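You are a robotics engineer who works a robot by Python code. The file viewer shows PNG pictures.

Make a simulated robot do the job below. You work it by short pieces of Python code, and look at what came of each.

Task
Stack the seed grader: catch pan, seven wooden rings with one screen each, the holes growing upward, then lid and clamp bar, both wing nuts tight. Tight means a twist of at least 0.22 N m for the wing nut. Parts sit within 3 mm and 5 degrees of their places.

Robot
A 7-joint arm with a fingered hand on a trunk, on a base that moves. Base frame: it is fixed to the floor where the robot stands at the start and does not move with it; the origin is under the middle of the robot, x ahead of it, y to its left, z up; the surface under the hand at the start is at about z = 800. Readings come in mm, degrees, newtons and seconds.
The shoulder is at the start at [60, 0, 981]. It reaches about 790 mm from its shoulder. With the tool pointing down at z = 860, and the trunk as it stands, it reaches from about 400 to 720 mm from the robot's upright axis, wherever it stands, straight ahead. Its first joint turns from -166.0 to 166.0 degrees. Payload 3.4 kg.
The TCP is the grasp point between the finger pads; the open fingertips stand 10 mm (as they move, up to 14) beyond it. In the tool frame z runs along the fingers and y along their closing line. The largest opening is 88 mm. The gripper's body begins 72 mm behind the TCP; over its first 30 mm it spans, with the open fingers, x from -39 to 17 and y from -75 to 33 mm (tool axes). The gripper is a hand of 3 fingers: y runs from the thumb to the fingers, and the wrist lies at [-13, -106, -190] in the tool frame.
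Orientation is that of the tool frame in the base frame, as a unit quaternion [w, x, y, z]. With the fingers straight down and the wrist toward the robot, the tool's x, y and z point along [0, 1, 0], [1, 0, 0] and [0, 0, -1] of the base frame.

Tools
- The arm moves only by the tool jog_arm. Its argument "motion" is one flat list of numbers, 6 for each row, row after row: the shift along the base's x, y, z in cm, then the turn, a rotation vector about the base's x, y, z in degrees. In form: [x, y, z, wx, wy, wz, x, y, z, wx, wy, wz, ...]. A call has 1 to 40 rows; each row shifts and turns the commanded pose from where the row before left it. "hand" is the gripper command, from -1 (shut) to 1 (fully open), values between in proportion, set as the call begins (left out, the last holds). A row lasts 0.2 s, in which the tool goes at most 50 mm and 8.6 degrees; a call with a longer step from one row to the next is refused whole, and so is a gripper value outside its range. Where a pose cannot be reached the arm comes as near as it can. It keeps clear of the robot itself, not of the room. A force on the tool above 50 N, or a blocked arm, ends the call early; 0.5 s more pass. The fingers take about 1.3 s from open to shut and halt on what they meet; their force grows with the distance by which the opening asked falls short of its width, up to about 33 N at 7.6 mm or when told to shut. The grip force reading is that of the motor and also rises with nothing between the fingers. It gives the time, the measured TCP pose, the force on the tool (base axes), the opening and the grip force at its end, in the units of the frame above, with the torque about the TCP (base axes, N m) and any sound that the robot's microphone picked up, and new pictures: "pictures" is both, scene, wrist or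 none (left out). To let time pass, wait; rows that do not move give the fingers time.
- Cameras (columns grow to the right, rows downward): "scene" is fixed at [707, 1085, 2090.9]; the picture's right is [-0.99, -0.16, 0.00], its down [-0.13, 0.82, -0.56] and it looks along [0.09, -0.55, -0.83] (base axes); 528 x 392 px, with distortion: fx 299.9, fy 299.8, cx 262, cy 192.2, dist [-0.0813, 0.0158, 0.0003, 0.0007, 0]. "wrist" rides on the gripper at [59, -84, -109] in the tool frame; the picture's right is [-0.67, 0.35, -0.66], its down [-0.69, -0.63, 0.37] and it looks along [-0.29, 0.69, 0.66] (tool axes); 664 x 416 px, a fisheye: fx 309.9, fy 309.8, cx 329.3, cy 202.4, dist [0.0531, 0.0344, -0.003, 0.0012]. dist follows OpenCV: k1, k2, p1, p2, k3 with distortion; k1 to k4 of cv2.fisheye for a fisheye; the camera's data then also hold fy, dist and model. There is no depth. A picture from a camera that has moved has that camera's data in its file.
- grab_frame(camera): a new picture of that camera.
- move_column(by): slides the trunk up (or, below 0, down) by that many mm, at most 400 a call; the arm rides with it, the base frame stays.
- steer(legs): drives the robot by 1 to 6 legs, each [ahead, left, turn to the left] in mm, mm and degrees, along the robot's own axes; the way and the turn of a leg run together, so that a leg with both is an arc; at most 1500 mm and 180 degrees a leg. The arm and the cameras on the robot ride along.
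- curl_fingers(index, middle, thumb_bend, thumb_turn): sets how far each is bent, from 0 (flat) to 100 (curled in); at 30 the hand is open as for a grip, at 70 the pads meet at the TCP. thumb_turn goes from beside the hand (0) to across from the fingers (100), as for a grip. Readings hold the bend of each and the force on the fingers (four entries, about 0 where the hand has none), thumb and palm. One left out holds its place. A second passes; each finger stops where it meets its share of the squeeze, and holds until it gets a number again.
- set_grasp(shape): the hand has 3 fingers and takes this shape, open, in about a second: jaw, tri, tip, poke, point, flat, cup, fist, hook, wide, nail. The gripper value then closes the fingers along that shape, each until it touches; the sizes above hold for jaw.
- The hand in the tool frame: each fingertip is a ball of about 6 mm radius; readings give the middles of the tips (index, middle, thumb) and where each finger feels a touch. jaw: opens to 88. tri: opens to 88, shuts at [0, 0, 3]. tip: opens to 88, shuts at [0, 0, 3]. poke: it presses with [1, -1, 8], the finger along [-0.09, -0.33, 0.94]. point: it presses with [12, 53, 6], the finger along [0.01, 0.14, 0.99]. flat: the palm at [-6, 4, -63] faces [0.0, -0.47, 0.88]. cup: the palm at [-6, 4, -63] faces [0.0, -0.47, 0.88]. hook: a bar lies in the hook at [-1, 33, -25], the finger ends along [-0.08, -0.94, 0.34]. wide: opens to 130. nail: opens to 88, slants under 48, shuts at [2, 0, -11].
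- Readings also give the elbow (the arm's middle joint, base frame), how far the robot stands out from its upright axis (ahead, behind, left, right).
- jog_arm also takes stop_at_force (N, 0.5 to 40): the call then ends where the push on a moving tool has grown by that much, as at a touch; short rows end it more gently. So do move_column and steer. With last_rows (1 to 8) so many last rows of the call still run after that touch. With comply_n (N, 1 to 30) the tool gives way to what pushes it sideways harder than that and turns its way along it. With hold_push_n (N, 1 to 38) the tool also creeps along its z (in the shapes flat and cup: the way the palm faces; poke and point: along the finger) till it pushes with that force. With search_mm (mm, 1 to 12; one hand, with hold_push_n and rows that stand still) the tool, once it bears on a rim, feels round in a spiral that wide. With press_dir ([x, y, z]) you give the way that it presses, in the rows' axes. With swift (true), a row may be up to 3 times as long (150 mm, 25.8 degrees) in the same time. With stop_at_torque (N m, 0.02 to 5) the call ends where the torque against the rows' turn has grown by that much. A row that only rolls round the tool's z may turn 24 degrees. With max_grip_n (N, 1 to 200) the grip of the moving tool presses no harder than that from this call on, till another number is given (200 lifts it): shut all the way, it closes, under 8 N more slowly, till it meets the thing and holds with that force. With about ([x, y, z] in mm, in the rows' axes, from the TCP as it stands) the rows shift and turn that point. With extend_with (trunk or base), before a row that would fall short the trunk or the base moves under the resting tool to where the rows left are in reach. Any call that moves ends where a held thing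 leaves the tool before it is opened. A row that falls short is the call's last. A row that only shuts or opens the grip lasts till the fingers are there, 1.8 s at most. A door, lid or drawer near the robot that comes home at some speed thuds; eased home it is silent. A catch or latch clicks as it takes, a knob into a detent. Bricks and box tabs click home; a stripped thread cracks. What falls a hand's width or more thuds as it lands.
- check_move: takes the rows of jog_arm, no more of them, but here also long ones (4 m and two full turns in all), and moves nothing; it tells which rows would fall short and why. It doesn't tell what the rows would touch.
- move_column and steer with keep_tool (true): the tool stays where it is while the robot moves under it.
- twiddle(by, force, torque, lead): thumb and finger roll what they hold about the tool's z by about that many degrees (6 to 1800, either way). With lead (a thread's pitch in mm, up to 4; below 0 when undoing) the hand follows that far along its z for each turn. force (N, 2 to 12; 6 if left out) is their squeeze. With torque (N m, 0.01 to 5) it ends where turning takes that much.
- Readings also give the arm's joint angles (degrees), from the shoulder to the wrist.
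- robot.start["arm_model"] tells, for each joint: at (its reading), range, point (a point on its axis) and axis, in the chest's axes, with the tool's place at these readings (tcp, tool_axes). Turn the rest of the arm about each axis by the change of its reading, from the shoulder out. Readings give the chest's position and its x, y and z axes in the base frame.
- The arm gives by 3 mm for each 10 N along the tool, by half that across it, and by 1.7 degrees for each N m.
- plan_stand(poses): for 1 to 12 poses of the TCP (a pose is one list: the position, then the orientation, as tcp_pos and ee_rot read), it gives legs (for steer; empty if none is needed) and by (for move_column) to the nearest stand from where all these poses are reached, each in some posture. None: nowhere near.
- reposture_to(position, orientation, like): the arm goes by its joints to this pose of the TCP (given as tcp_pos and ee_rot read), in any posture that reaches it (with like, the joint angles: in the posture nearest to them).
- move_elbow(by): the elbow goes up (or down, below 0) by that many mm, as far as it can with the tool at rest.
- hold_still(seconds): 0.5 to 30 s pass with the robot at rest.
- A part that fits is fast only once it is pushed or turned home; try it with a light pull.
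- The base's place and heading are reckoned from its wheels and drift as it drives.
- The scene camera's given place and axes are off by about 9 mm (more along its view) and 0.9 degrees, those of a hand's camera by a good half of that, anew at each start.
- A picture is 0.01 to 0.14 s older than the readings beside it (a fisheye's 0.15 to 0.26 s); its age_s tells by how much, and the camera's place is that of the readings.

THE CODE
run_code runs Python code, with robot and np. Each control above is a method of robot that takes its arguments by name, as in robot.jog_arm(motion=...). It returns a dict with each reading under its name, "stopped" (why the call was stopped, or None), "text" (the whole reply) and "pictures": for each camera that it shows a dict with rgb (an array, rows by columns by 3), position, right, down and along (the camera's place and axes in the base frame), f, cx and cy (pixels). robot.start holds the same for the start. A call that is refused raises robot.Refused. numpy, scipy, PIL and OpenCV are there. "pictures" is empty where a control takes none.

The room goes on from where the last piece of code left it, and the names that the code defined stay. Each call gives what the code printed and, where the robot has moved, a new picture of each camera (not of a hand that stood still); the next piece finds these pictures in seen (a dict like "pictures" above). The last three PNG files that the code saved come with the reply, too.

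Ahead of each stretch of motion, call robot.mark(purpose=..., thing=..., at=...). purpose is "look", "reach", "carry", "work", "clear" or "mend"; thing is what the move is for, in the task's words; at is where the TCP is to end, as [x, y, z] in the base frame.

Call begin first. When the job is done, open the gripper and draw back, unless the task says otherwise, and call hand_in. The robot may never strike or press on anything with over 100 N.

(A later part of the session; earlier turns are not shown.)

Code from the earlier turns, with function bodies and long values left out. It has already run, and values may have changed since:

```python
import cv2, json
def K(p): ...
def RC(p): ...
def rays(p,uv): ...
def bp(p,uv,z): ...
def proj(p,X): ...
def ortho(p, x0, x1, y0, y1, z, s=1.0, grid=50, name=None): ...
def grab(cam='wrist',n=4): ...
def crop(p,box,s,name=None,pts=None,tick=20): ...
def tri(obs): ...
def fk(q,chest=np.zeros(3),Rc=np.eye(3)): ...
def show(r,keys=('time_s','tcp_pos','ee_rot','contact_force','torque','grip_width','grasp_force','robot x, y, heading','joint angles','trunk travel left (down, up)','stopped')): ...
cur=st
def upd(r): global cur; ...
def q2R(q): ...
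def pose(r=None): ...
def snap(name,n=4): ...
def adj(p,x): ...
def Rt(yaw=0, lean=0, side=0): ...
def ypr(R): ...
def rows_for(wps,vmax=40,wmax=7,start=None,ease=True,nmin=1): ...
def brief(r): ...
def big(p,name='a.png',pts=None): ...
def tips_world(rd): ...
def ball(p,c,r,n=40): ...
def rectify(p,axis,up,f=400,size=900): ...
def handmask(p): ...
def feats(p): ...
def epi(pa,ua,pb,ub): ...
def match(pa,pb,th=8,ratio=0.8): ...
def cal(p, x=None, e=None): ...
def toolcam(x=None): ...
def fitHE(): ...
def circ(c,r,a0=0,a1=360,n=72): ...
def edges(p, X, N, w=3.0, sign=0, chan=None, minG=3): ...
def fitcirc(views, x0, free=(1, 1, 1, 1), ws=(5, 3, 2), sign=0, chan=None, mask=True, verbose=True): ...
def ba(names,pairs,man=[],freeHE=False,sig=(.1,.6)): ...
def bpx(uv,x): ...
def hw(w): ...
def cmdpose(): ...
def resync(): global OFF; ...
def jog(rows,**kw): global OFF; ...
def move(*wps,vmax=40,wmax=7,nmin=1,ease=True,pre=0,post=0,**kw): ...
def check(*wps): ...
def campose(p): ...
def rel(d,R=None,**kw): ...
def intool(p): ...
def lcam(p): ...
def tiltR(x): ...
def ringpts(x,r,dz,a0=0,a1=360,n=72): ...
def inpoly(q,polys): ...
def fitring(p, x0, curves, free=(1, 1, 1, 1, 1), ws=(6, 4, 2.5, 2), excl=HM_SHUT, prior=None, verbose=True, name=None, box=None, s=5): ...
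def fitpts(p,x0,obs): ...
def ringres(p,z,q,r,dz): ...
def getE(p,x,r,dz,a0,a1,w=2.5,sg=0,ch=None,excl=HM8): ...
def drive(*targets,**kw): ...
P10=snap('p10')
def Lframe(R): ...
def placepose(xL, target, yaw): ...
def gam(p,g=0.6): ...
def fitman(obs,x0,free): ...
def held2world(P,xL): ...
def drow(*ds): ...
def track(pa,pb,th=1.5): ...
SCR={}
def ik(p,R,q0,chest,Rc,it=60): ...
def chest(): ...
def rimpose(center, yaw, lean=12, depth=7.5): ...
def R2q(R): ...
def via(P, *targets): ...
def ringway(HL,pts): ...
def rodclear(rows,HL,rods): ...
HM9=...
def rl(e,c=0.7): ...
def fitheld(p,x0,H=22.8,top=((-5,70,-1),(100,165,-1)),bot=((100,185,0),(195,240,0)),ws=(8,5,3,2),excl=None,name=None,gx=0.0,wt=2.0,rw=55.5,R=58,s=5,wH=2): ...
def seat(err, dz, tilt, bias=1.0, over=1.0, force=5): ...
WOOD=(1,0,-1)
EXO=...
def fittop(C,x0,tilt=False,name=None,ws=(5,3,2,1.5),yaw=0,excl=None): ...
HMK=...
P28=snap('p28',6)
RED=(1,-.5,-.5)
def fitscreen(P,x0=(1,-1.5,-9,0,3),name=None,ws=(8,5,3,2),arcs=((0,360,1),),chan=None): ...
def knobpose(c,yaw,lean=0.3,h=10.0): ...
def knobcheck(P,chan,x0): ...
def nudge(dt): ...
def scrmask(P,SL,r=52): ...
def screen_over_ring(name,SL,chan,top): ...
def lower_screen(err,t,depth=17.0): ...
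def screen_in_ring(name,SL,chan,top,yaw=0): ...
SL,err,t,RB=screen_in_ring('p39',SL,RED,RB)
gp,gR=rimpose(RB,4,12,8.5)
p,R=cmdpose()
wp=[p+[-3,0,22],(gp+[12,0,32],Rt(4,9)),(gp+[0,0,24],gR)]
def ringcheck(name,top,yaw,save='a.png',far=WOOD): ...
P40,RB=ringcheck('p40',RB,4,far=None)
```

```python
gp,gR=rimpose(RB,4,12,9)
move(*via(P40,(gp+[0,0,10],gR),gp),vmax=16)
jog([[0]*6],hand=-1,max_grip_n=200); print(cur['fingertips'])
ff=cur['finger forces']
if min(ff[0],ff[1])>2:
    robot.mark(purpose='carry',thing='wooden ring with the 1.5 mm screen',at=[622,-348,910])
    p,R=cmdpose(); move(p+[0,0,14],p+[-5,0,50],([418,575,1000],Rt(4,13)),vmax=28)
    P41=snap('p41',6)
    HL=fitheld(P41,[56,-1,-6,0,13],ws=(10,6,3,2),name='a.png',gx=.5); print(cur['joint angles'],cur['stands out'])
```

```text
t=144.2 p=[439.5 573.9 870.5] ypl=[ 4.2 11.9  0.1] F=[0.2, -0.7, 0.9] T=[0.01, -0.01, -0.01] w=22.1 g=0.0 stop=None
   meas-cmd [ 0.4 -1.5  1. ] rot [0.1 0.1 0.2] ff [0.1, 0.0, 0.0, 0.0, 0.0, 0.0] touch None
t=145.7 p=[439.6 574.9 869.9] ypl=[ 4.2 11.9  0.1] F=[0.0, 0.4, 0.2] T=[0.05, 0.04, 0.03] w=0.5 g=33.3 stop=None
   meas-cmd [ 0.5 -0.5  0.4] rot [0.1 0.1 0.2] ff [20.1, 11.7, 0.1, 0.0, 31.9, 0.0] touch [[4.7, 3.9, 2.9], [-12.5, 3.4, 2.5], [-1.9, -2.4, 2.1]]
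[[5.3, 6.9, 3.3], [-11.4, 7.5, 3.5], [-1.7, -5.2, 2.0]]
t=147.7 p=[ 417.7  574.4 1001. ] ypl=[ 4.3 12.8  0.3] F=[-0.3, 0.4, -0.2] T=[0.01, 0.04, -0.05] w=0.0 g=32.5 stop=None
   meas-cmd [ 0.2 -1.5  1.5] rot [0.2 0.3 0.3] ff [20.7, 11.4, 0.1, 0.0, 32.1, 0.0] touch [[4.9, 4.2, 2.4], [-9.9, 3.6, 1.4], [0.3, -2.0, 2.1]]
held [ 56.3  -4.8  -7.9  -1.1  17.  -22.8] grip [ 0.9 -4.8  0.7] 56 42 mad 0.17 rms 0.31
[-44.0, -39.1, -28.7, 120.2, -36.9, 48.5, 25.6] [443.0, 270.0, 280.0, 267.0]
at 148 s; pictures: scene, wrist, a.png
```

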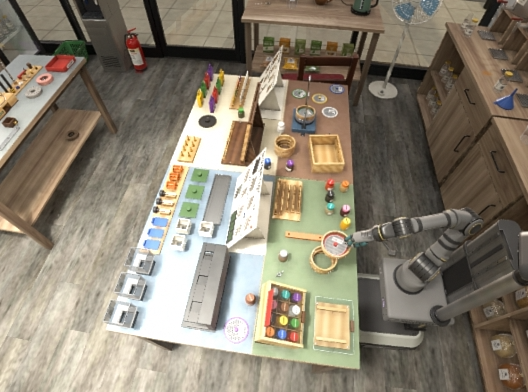

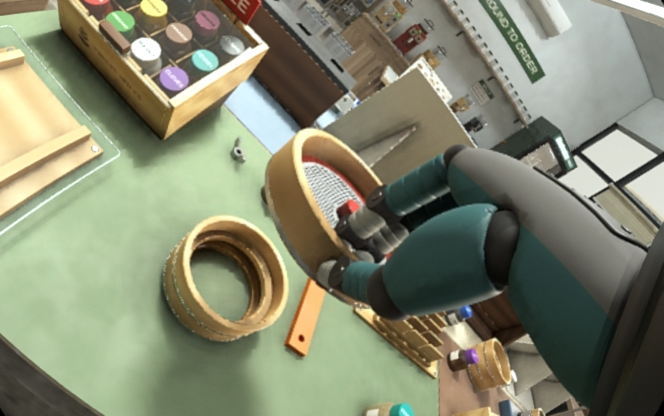

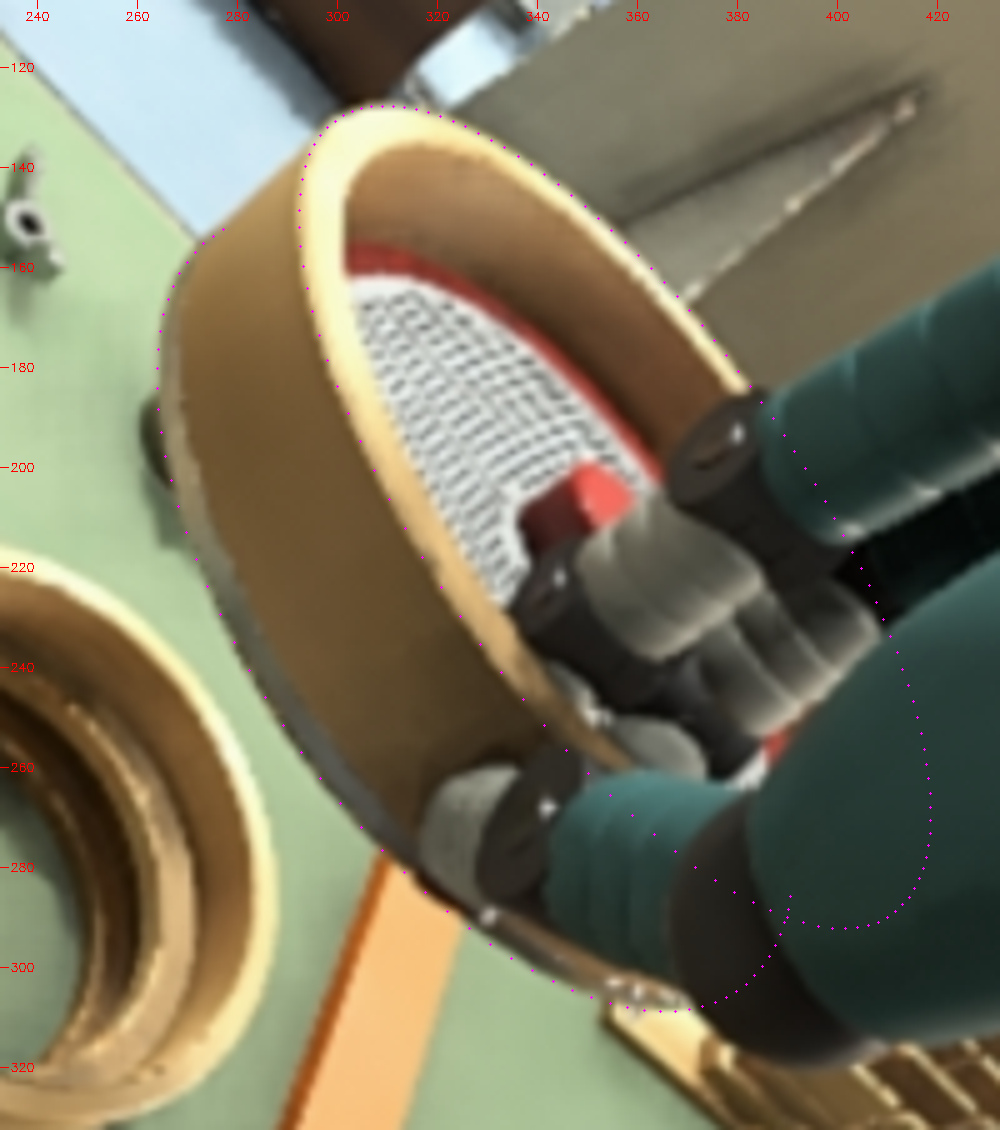

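```python
drive((92,-380,3.2))
P42=snap('p42',6); C42=cal(P42); big(C42)
HL=fitheld(P42,HL,ws=(6,3,2),gx=.5)
```

```text
[[21.1, -932.4, -0.6]]
t=152.5 p=[ 488.5 -351.4 1000.9] ypl=[ 3.6 13.2  0.2] F=[0.7, 0.3, -1.0] T=[0.0, 0.06, 0.0] w=0.2 g=33.4 stop=None
   base [81.9, -375.0, 3.3] [443.0, 269.0, 278.0, 268.0] [-43.9, -39.3, -28.7, 120.5, -37.1, 47.9, 25.7]
held [ 56.3  -4.1  -8.   -1.   16.9 -22.8] grip [ 0.9 -4.1  0.4] 53 42 mad 0.15 rms 0.36
at 153 s; pictures: scene, wrist, a.png
```

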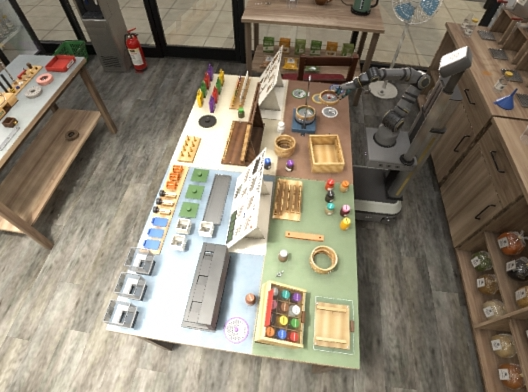

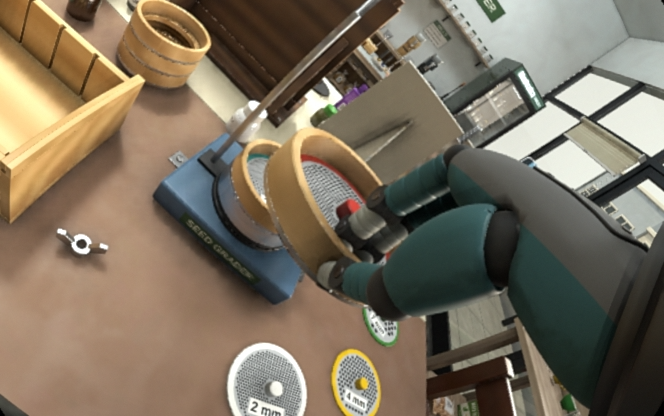

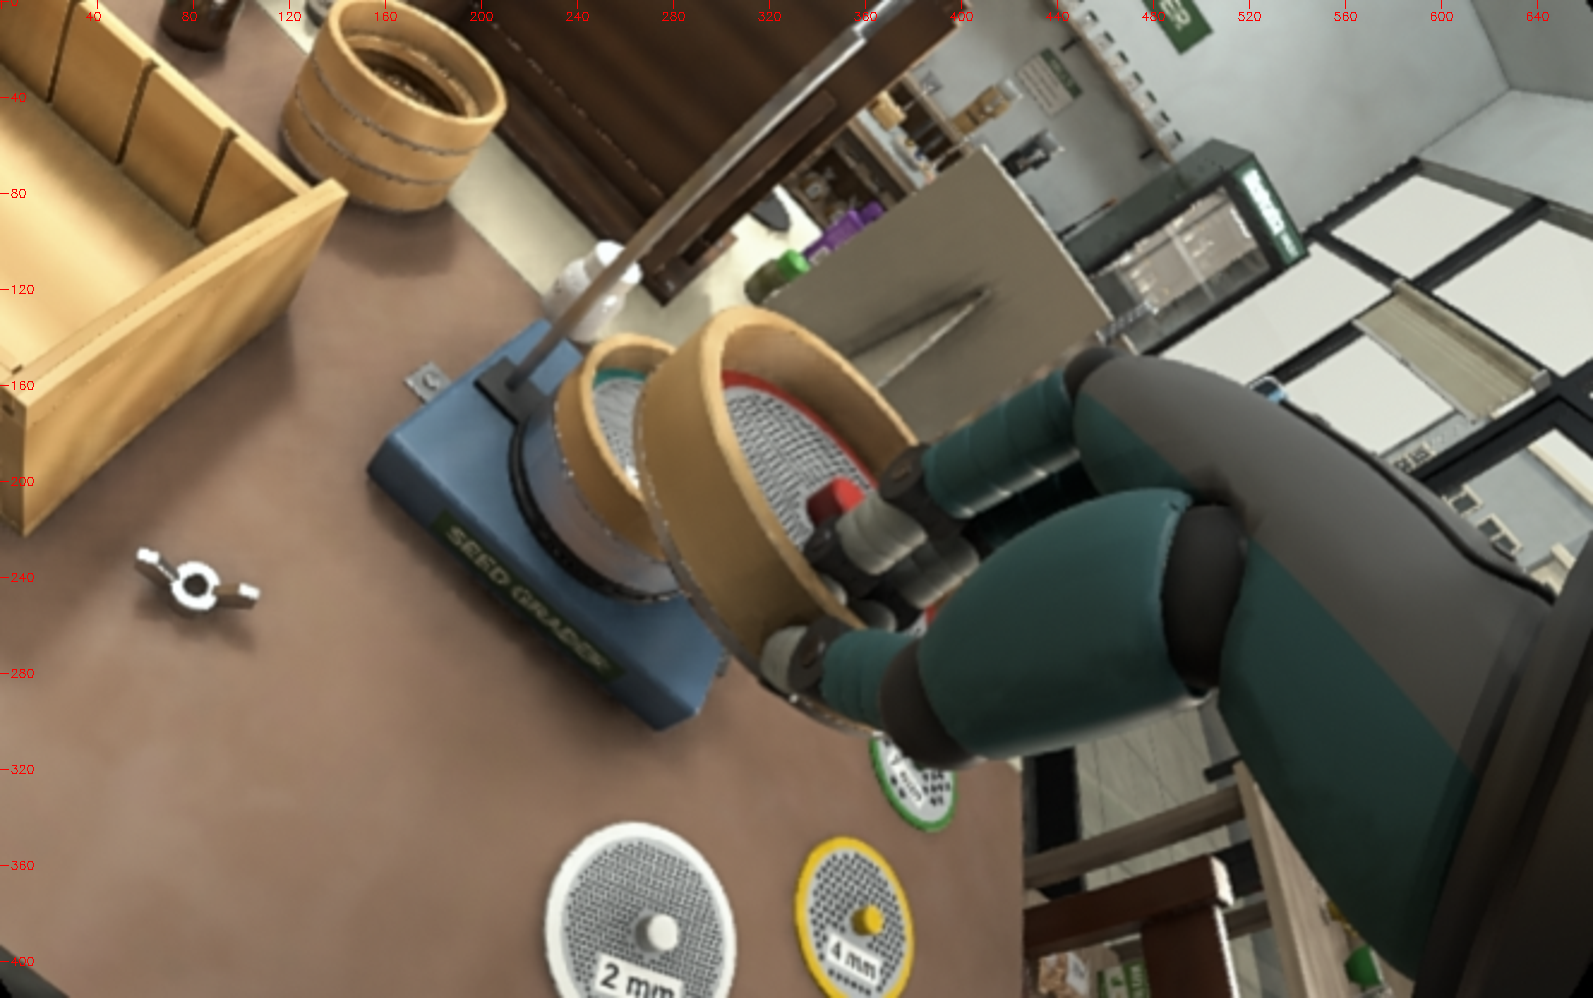

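```python
MAP={'G':np.array([659.2,-350.5]),'A':np.array([751.,-92.]),'white':SCR['white'][:2].copy(),'yellow':SCR['yellow'][:2].copy(),'blue':SCR['blue'][:2].copy(),'green':np.array([712.,-634.5]),'nut':None}
MAP['nut']=tri([(cal(P10),(26,321.5)),(cal(P28),(71,289.5))])[0][:2]; print(tri([(cal(P10),(26,321.5)),(cal(P28),(71,289.5))]))
MAP['rodL']=MAP['G']+[-2.3,75.5]; MAP['rodR']=MAP['G']+[2.3,-75.5]
def rigid(obs):
    A=np.array([MAP[k] for k in obs]); B=np.array([np.array(v)[:2] for v in obs.values()])
    a,b=A-A.mean(0),B-B.mean(0); th=np.arctan2((a[:,0]*b[:,1]-a[:,1]*b[:,0]).sum(),(a*b).sum())
    R=np.array([[np.cos(th),-np.sin(th)],[np.sin(th),np.cos(th)]]); t=B.mean(0)-R@A.mean(0)
    print('turn',np.degrees(th).round(2),'res',(A@R.T+t-B).round(1).tolist())
    return {k:R@v+t for k,v in MAP.items()},np.degrees(th)
w=fitring(C42,[*bp(C42,(267,392),802.5),0,0],[(50.2,0,-100,100,-1)],free=(1,1,0,0,0),excl=[],ws=(8,5,3,2))
y=fitring(C42,[*bp(C42,(356,385),802.5),0,0],[(50.2,0,0,360,-1,(1,1,-2))],free=(1,1,0,0,0),excl=[],ws=(8,5,3,2))
a=fitring(C42,[*bp(C42,(173,22),877.5),0,0],[(58,0,100,260,-1),(58,0,-60,30,-1)],free=(1,1,0,0,0),excl=[],ws=(8,5,3,2),name='b.png')
NOW,TH=rigid({'white':w,'yellow':y,'A':a,'nut':bp(C42,(81.7,243.5),812)}); print(NOW)
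crop(C42,(140,100,340,300),5,'a.png',proj(C42,circ([*NOW['G'],893.2],58)));
```

```text
(array([ 488.1, -256.1,  818.5]), [[1.3, 0.7], [-1.2, -0.6]])
ring [ 515.  -461.9  802.5    0.     0. ] n [76] mad 0.21
ring [ 590.7 -586.3  802.5    0.     0. ] n [112] mad 0.34
ring [752.  -66.  877.5   0.    0. ] n [51, 36] mad 0.12
turn 1.74 res [[-1.0, 0.1], [0.3, 1.7], [1.5, 0.8], [-0.9, -2.6]]
{'G': array([ 669.6, -326.4]), 'A': array([753.5, -65.2]), 'white': array([ 514. , -461.8]), 'yellow': array([ 591. , -584.6]), 'blue': array([ 479.5, -718.4]), 'green': array([ 731.1, -608.7]), 'nut': array([ 495.7, -237.2]), 'rodL': array([ 665., -251.]), 'rodR': array([ 674.2, -401.8])}
at 153 s; pictures: b.png, a.png
```

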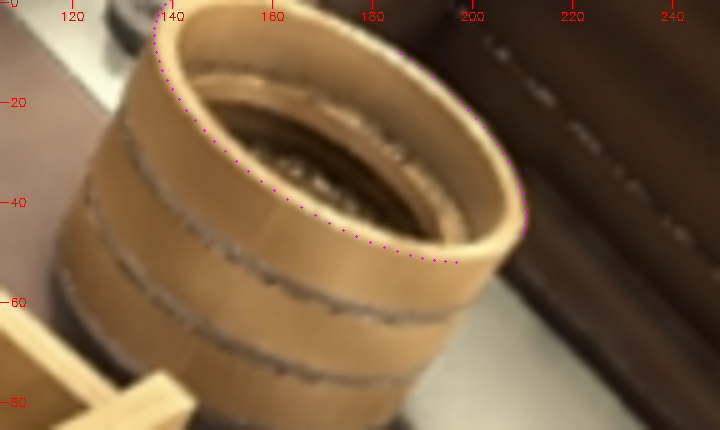

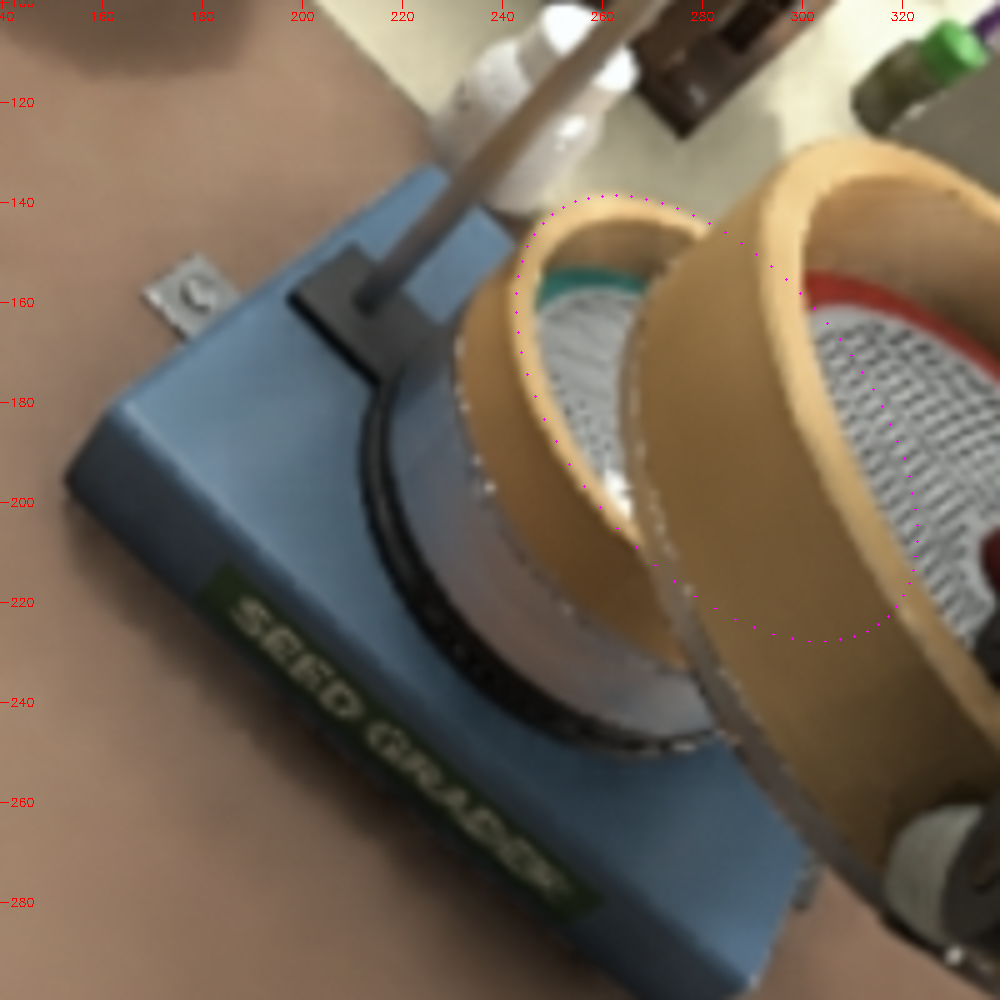

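```python
GY=3.5; TOP=np.array([*NOW['G'],893.2]); RODS=[NOW['rodL'],NOW['rodR']]
def gdir(d,yaw=None):
    a=np.radians(GY if yaw is None else yaw); return np.array([d[0]*np.cos(a)-d[1]*np.sin(a),d[0]*np.sin(a)+d[1]*np.cos(a),d[2]])
def heldmask(P,HL):
    L=lcam(P); q=np.vstack([proj(L,ringpts(HL,59,0.5,n=60)),proj(L,ringpts(HL,59.5,-24,n=60))]).astype(np.float32)
    return [cv2.convexHull(q)[:,0].tolist()]
def ring_over(name,HL,top,gx=.5,zfree=True,save='a.png',ws=(6,3,2)):
    P=snap(name,6); C=cal(P)
    HL=fitheld(P,HL,ws=ws,gx=gx); h,t=held2world(P,HL)
    cv=[(58,0,60+GY,80+GY,0),(58,0,97+GY,235+GY,-1)]; ex=heldmask(P,HL)+HM9
    x=fitring(C,[*top,0,0],cv,free=(1,1,0,0,0),excl=ex,ws=(5,3,2),verbose=False)
    x=fitring(C,x,cv,free=(1,1,zfree,0,0),excl=ex,ws=(2,),prior=(x,np.array([5,5,.25,1,1])))
    if save:
        L=lcam(P); pts=np.vstack([proj(C,circ(x[:3],58,60,240,60)),proj(L,ringpts(HL,58,0,-20,190,70)),proj(L,ringpts(HL,58,-22.8,90,240,50))])
        crop(C,(200,100,420,340),4.5,save,pts)
    print('held',h,t,'below',x[:3],'err',x[:3]-h+[0,0,23.7]); return HL,x[:3]-h+[0,0,23.7],t,x[:3]
wp=[placepose(HL,TOP+gdir([-70,0,75]),GY),placepose(HL,TOP+gdir([-10,0,52]),GY),placepose(HL,TOP+[0,0,38],GY)]
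rows=rows_for(wp,35,start=cmdpose()); print(len(rows),rodclear(rows,HL,RODS))
r=check(*wp)
jog(rows); print(cur['joint angles'])
HL,err,t,x=ring_over('p43',HL,TOP)
```

```text
6 13.535024988411678
every row is in reach
fingertips at the last pose, as now bent (base frame): [[620.0, -320.0, 922.0], [621.0, -335.0, 921.0], [608.0, -325.0, 919.0]]
t=154.3 p=[ 613.2 -325.7  925.4] ypl=[ 3.1 16.8  1.2] F=[0.5, 0.3, -0.6] T=[0.01, 0.04, 0.0] w=0.2 g=32.4 stop=None
   meas-cmd [-0.   0.   2.8] rot [ 0.2  0.1 -0.2] ff [20.7, 12.0, 0.0, 0.1, 32.5, 0.0] touch [[5.0, 4.0, 1.7], [-8.1, 3.4, 1.8], [0.3, -2.4, 2.7]]
[-59.2, -8.3, -55.5, 113.4, -20.1, 18.3, 16.6]
held [ 56.3  -3.8  -7.9  -0.9  16.8 -22.7] grip [ 0.8 -3.8  0.5] 48 37 mad 0.13 rms 0.33
ring [ 666.8 -326.9  894.9    0.     0. ] n [1, 40] mad 0.13
held [ 668.7 -325.7  933.9] [ 0.3 -0. ] below [ 666.8 -326.9  894.9] err [ -2.   -1.2 -15.3]
at 154 s; pictures: scene, wrist, a.png
```

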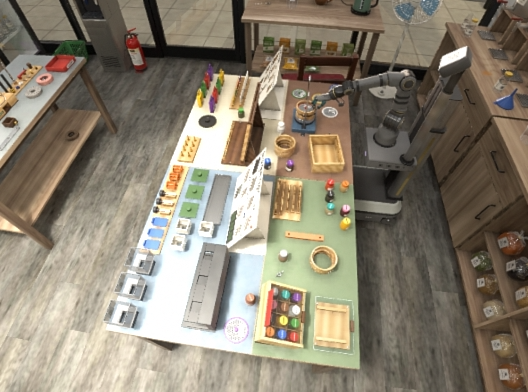

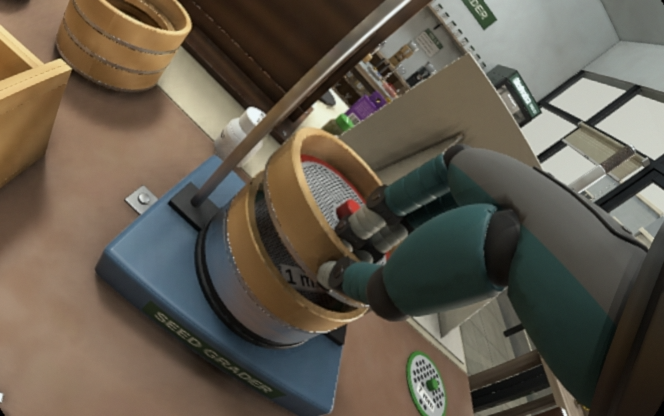

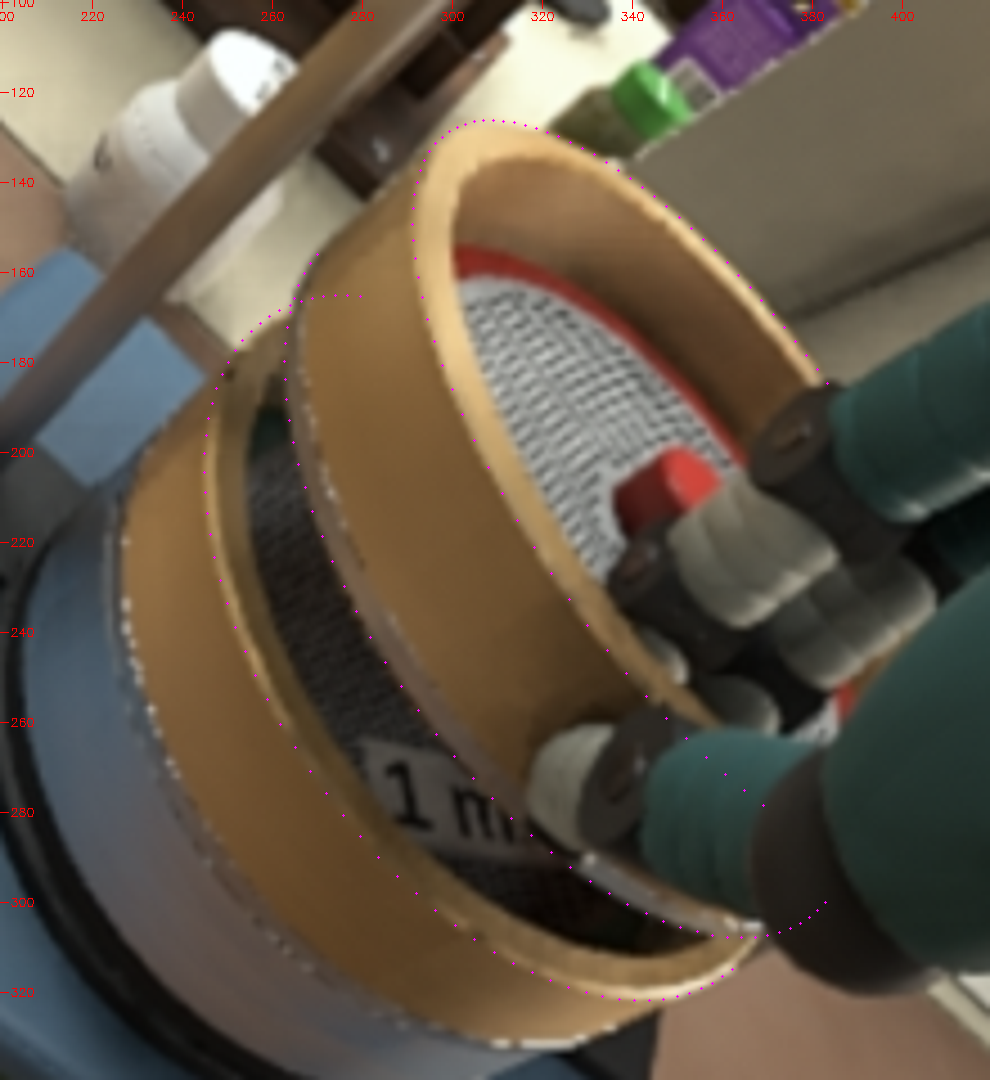

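```python
jog([[-.17,-.12,-.35,-.3,0.6,0],[0,0,-.35,0,0.6,0]])
HL,err,t,x=ring_over('p44',HL,TOP+[-1,0,.5])
```

```text
t=155.1 p=[ 611.1 -326.4  916.7] ypl=[ 3.3 15.7  1.1] F=[0.5, 0.0, -0.2] T=[-0.02, 0.02, 0.03] w=0.2 g=33.5 stop=None
   meas-cmd [-0.4  0.5  1.1] rot [ 0.3 -0.  -0. ] ff [20.3, 11.9, 0.0, 0.0, 32.3, 0.0] touch [[5.6, 3.9, 1.9], [-8.5, 4.2, 2.0], [-0.1, -1.9, 2.8]]
held [ 56.2  -1.9  -7.1  -1.   15.8 -22.8] grip [ 0.6 -1.9  0.3] 48 42 mad 0.11 rms 0.32
ring [ 666.4 -326.8  893.7    0.     0. ] n [0, 21] mad 0.09
held [ 667.7 -325.8  923.9] [0.  0.1] below [ 666.4 -326.8  893.7] err [-1.3 -1.  -6.5]
at 155 s; pictures: scene, wrist, a.png
```

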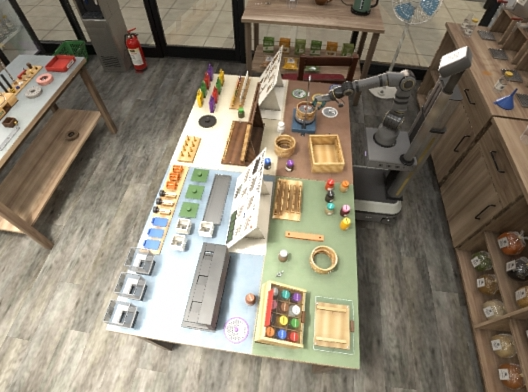

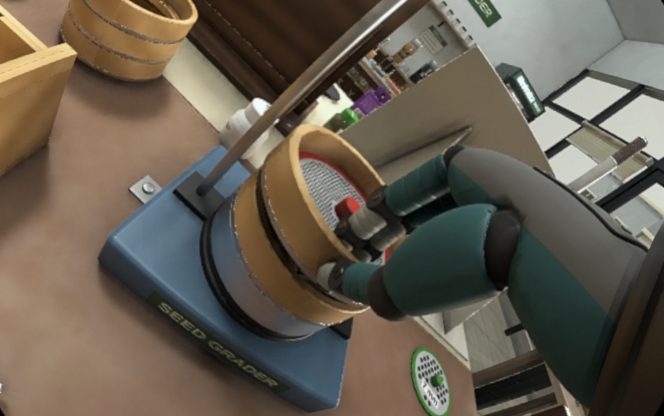

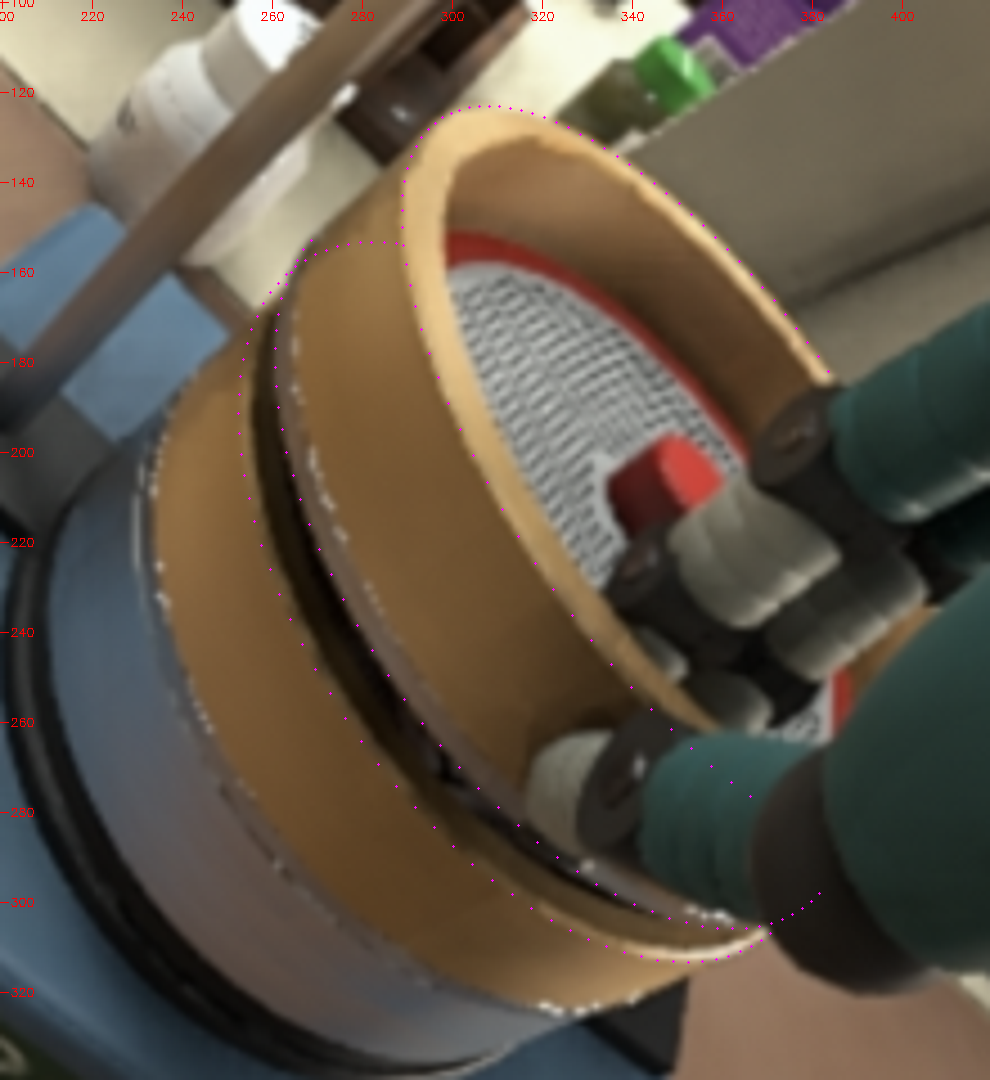

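```python
jog([[-.16,-.10,0,0,0.4,0],[0,0,-.2,0,0,0],[0,0,-.2,0,0,0],[0,0,-.2,0,0,0],[0,0,-.15,0,0,0]],stop_at_force=4)
def ring_state(name,HL,top):
    P=snap(name,6); HL=fitheld(P,HL,ws=(5,3,2),gx=.5); h,t=held2world(P,HL); print('held',h,t,'above seat',h[2]-top[2]-23.7)
    crop(P,(200,100,420,340),4.5,'a.png'); return HL,h,t
HL,h,t=ring_state('p45',HL,TOP)
```

```text
t=156.5 p=[ 610.  -328.1  907.8] ypl=[ 3.4 15.1  0.9] F=[2.3, 0.6, 1.0] T=[-0.03, 0.07, -0.01] w=0.3 g=33.7 stop=None
   meas-cmd [ 0.1 -0.2 -0.3] rot [0.1 0.1 0. ] ff [21.0, 12.2, 0.1, 0.1, 31.2, 0.0] touch [[4.9, 3.7, 1.9], [-9.4, 4.6, 1.9], [-0.5, -2.5, 2.1]]
held [ 56.6  -2.2  -2.2  -1.1  10.5 -22.7] grip [ 0.6 -2.2  0.1] 48 39 mad 0.15 rms 0.33
held [ 664.2 -327.1  921.1] [ 0.1 -4.7] above seat 4.198372999144386
at 156 s; pictures: scene, wrist, a.png
```

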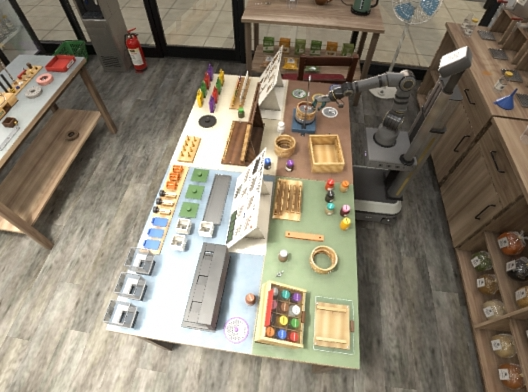

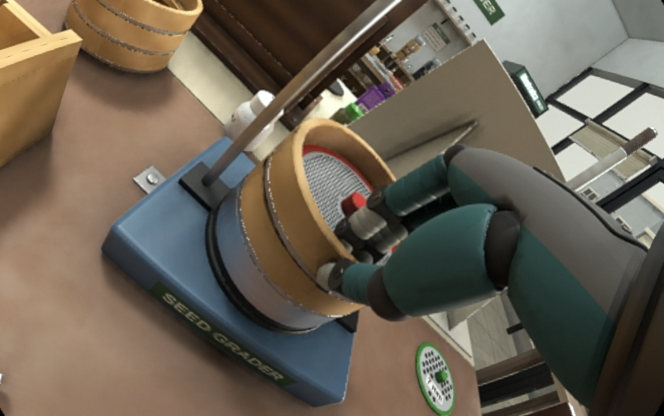

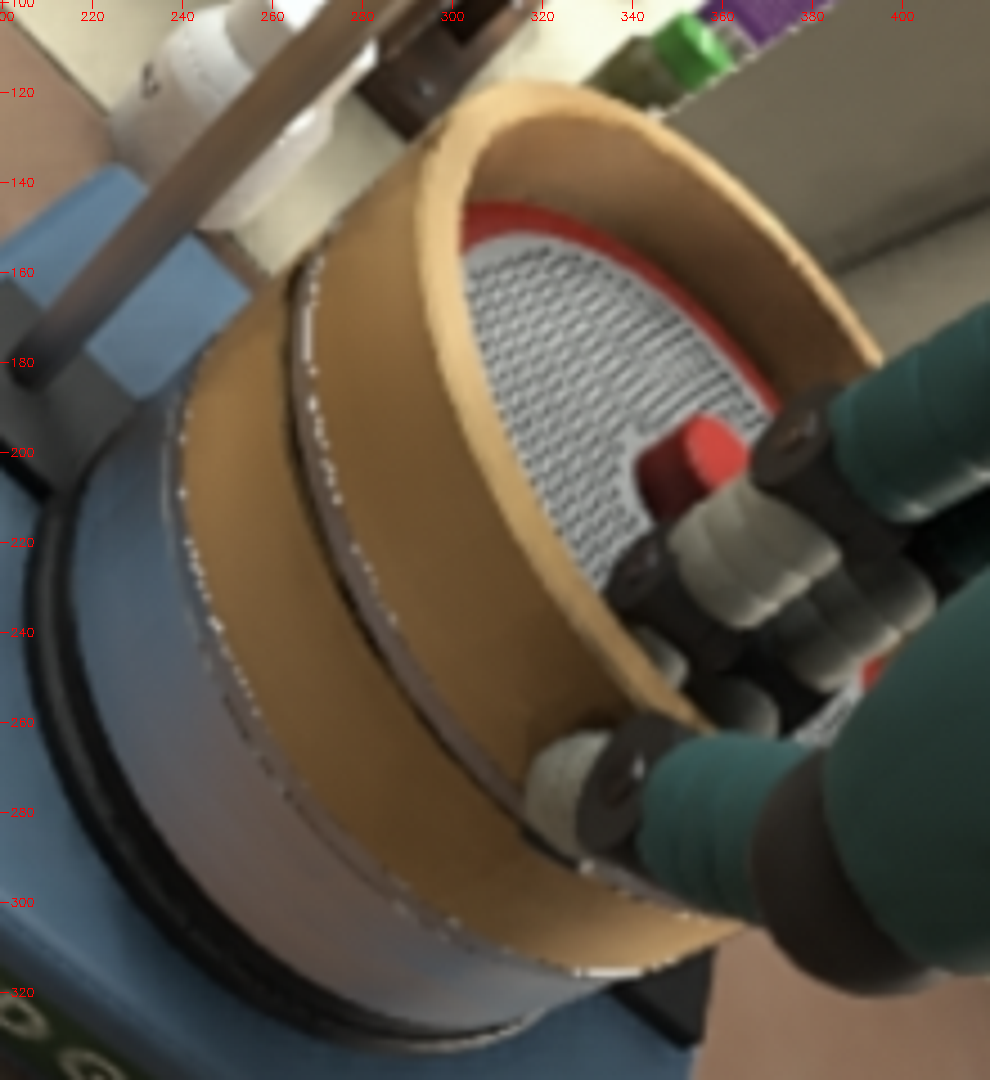

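```python
robot.mark(purpose='clear',thing='wooden ring with the 1.5 mm screen',at=[598,-328,962])
p,R=cmdpose()
move(p+[0,0,22],(p+gdir([-12,0,55]),Rt(GY,7)),vmax=25,pre=3,hand=hw(24))
P46=snap('p46',6); C46=cal(P46)
x=fittop(C46,TOP+[-2,0,23.7],True,'a.png',yaw=GY); x=fittop(C46,TOP+[-2,0,23.7],False,yaw=GY)
```

```text
t=159.4 p=[ 597.  -328.7  963.4] ypl=[3.3 7.1 0.2] F=[-0.8, 0.2, 0.8] T=[0.02, -0.01, 0.0] w=25.0 g=0.1 stop=None
   meas-cmd [-1.  -0.   0.3] rot [ 0.2 -0.1 -0.2] ff [0.1, 0.0, 0.1, 0.1, 0.0, 0.0] touch None
ring [ 667.8 -327.8  916.6   -0.6   -0. ] n [39, 36, 11] mad 0.12
ring [ 667.3 -327.9  916.8    0.     0. ] n [38, 35, 11] mad 0.21
at 159 s; pictures: scene, wrist, a.png
```

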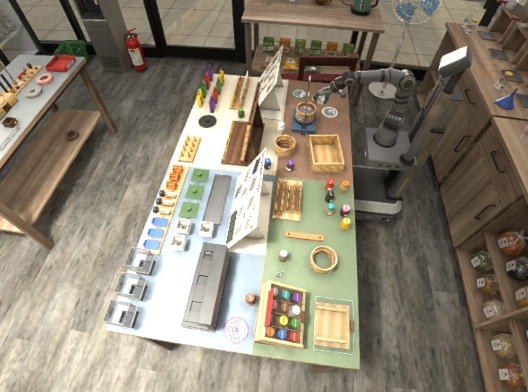

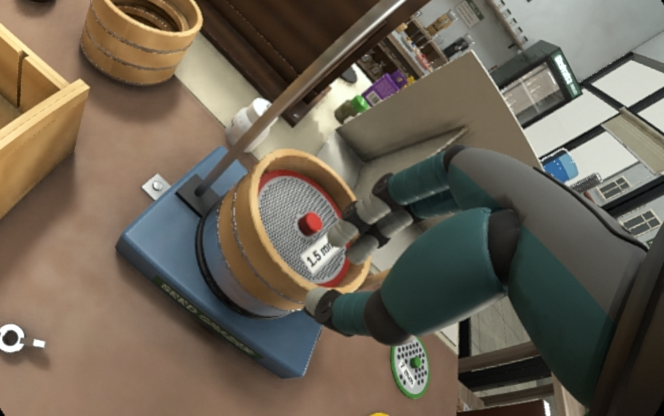

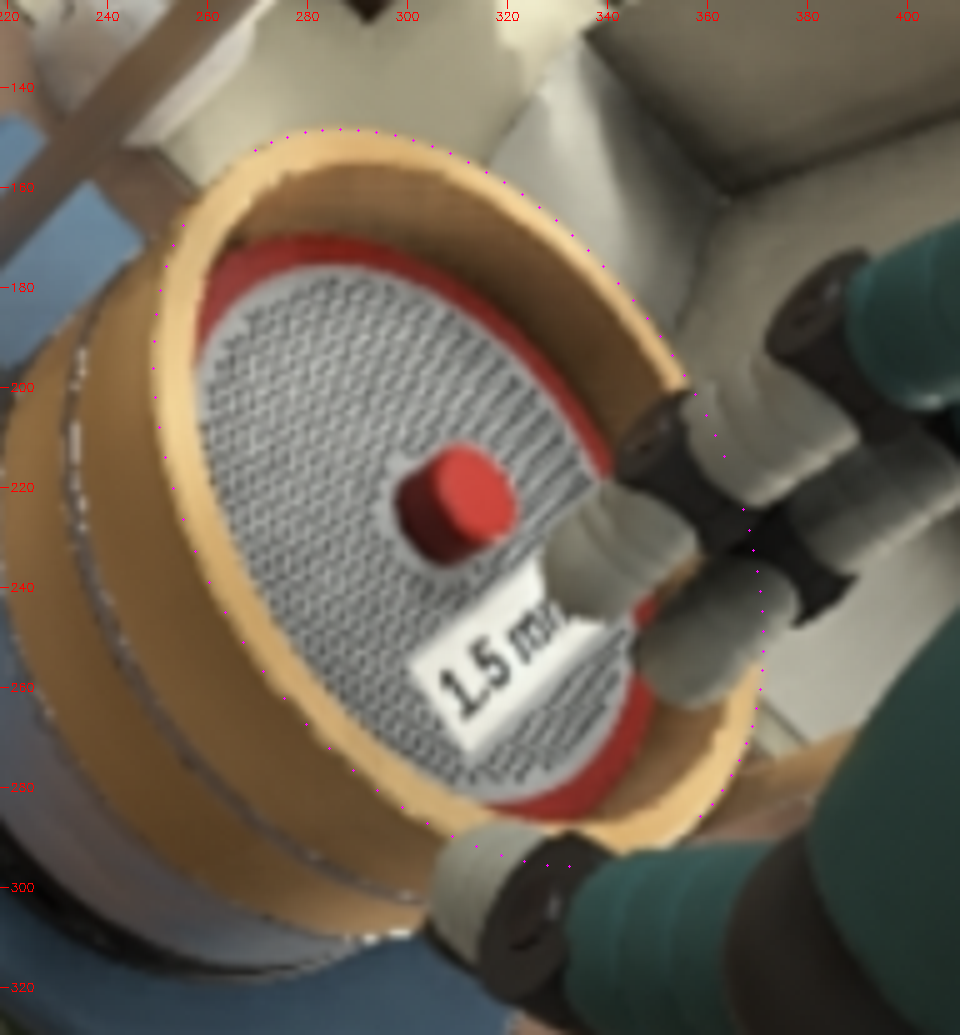

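```python
TOP=np.array([667.4,-327.6,916.8])
print('crate far right top',tri([(C42,(144,80)),(C46,(87.5,87))]))
print('crate',bp(C42,[(10,165),(137,75),(35,1)],896))
RA=np.array([752.5,-65.6,877.5]); AY=22
gp,gR=rimpose(RA,AY,12,9)
robot.mark(purpose='reach',thing='wooden ring',at=gp.tolist())
wp=[([585,-235,965],Rt(10,9)),([650,-125,945],Rt(19,12)),(gp+[-3,-1,26],gR)]
r=check(*wp,gp)
if 'every row' in r['text']:
    move(*wp,vmax=42); print(cur['joint angles'])
    P47,RA=ringcheck('p47',RA,AY,far=None)
```

```text
crate far right top (array([ 625.1, -147.8,  876.8]), [[0.2, 0.7], [-0.4, -1.0]])
crate [[ 458.8 -188.1  896. ]
 [ 600.1 -153.1  896. ]
 [ 559.   -41.6  896. ]]
every row is in reach
fingertips at the last pose, as now bent (base frame): [[715.0, -74.0, 870.0], [720.0, -87.0, 871.0], [683.0, -92.0, 865.0]]
t=161.7 p=[695.8 -85.7 896.3] ypl=[22.  11.8  0.2] F=[-0.2, 1.1, -0.1] T=[-0.01, 0.01, -0.01] w=25.0 g=0.0 stop=None
   meas-cmd [-1.9  1.1 -0.1] rot [0.1 0.3 0.1] ff [0.0, 0.0, 0.0, 0.0, 0.0, 0.0] touch None
[-44.5, 35.5, -33.8, 68.6, 27.8, 32.7, -11.1]
ring [754.9 -65.4 878.3   0.    0. ] n [35, 33] mad 0.29
at 162 s; pictures: scene, wrist, a.png
```

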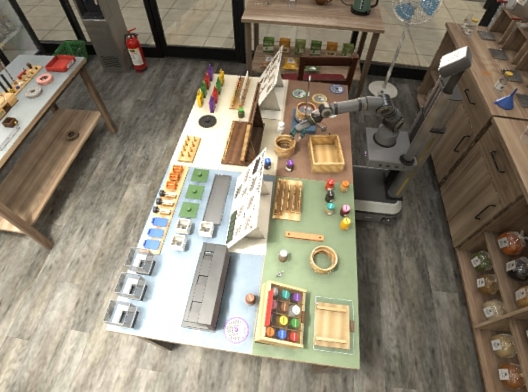

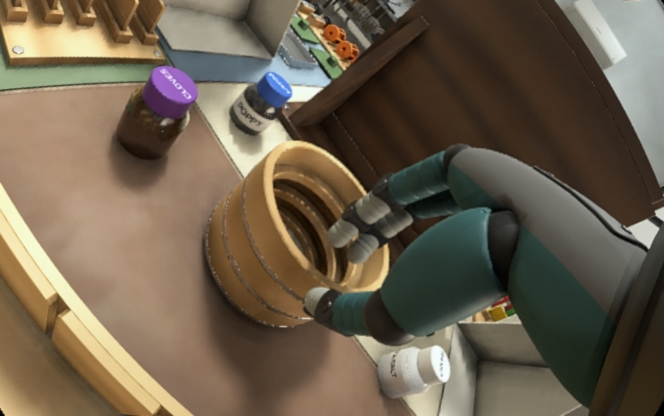

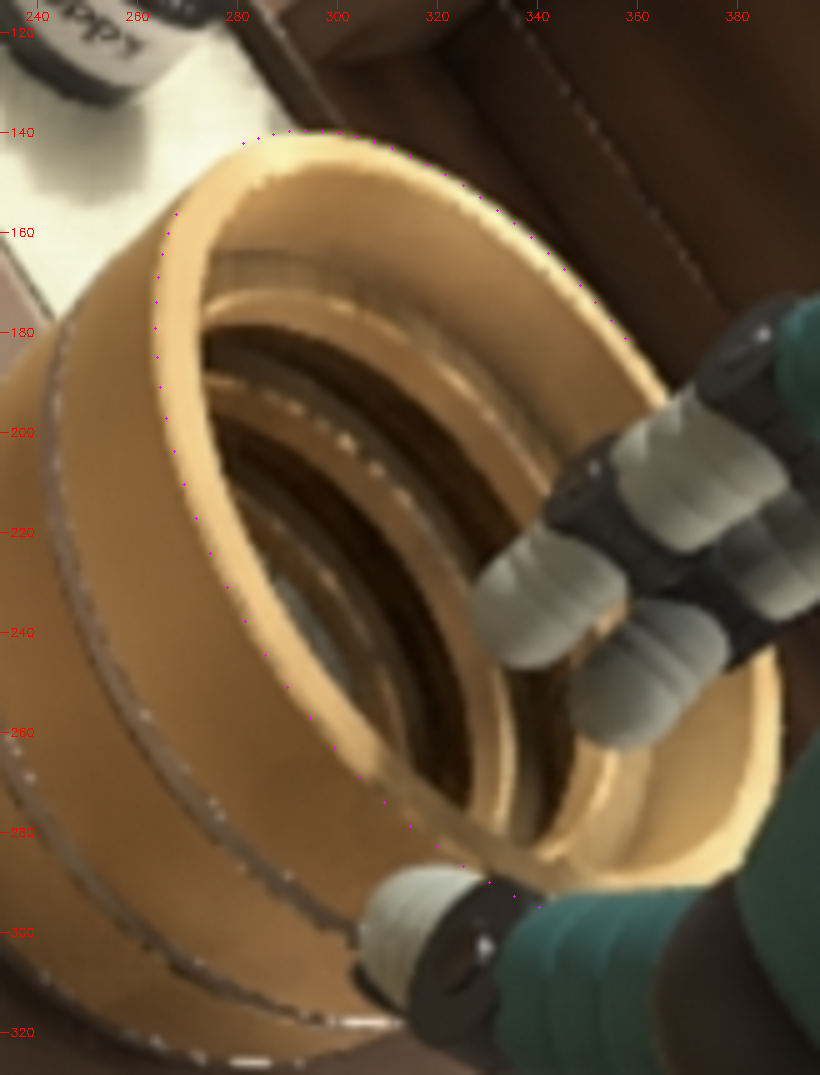

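```python
HL0=np.array([56.5,-3,-6,0,12.])
def pick_ring(P,c,yaw):
    gp,gR=rimpose(c,yaw,12,9)
    move(*via(P,(gp+[0,0,10],gR),gp),vmax=16)
    jog([[0]*6],hand=-1,max_grip_n=200); ff=cur['finger forces']
    return min(ff[0],ff[1])>2 and ff[4]>10
def carry_A(c,hover=41):
    p,R=cmdpose(); zt=TOP[2]; zc=max(zt+60,950)
    G=lambda a,l,z:np.r_[TOP[:2],0]+gdir([a,l,z])
    wp=[(p+[0,0,14],R),(p+[-5,-3,min(45,zc-p[2]-15)],R)]+[placepose(HL0,q,y) for q,y in [(G(-10,205,zc-5),16),(G(-85,135,zc),10),(G(-100,50,zc),6),(G(-68,1,zt+58),GY),(G(-9,0,zt+50),GY),(G(0,0,zt+hover),GY)]]
    rows=rows_for(wp,40,start=cmdpose()); cl=rodclear(rows,HL0,RODS); print(len(rows),cl)
    r=check(*wp)
    if 'every row' in r['text'] and cl>8: jog(rows); print(cur['joint angles']); return True
if pick_ring(P47,RA,AY):
    robot.mark(purpose='carry',thing='wooden ring',at=[611,-328,935])
    if carry_A(RA): HL,err,t,x=ring_over('p48',HL0,TOP,ws=(10,6,3,2))
```

```text
t=163.5 p=[703.1 -85.5 870.8] ypl=[22.  11.9  0.2] F=[-0.3, 0.2, -0.2] T=[0.02, -0.04, 0.03] w=25.0 g=0.0 stop=None
   meas-cmd [-0.6  0.2 -0.5] rot [ 0.1  0.1 -0. ] ff [0.1, 0.0, 0.0, 0.0, 0.0, 0.1] touch None
t=165.3 p=[702.9 -85.5 870.8] ypl=[22.  11.9  0.2] F=[-0.3, -0.1, 0.9] T=[-0.02, -0.01, -0.02] w=1.7 g=33.3 stop=None
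   meas-cmd [-0.8  0.2 -0.5] rot [ 0.1  0.1 -0. ] ff [20.1, 10.6, 0.0, 0.0, 30.8, 0.0] touch [[3.4, 0.6, 1.9], [-8.1, 1.6, 2.1], [0.1, -3.7, 1.7]]
14 12.506328127439119
every row is in reach
fingertips at the last pose, as now bent (base frame): [[615.0, -322.0, 950.0], [617.0, -335.0, 950.0], [604.0, -328.0, 950.0]]
t=169.4 p=[ 610.9 -326.3  952. ] ypl=[ 3.4 11.9  0.3] F=[-0.5, -1.1, -1.0] T=[0.0, 0.02, -0.04] w=0.8 g=32.4 stop=None
   meas-cmd [-0.8  2.1 -0.1] rot [ 0.3  0.2 -0. ] ff [20.9, 10.6, 0.0, 0.0, 31.3, 0.1] touch [[5.0, -0.2, 2.4], [-10.5, 1.9, 2.0], [-0.6, -4.6, 2.0]]
[-91.1, -26.0, -73.7, 104.8, -50.6, 39.8, 35.1]
held [ 56.2  -4.   -7.    1.9  13.7 -23.3] grip [ 0.3 -3.9 -1.7] 51 39 mad 0.21 rms 0.42
ring [ 667.  -326.6  917.8    0.     0. ] n [2, 37] mad 0.16
held [ 667.1 -327.8  957.1] [2.  2.1] below [ 667.  -326.6  917.8] err [ -0.2   1.2 -15.7]
at 169 s; pictures: scene, wrist, a.png
```

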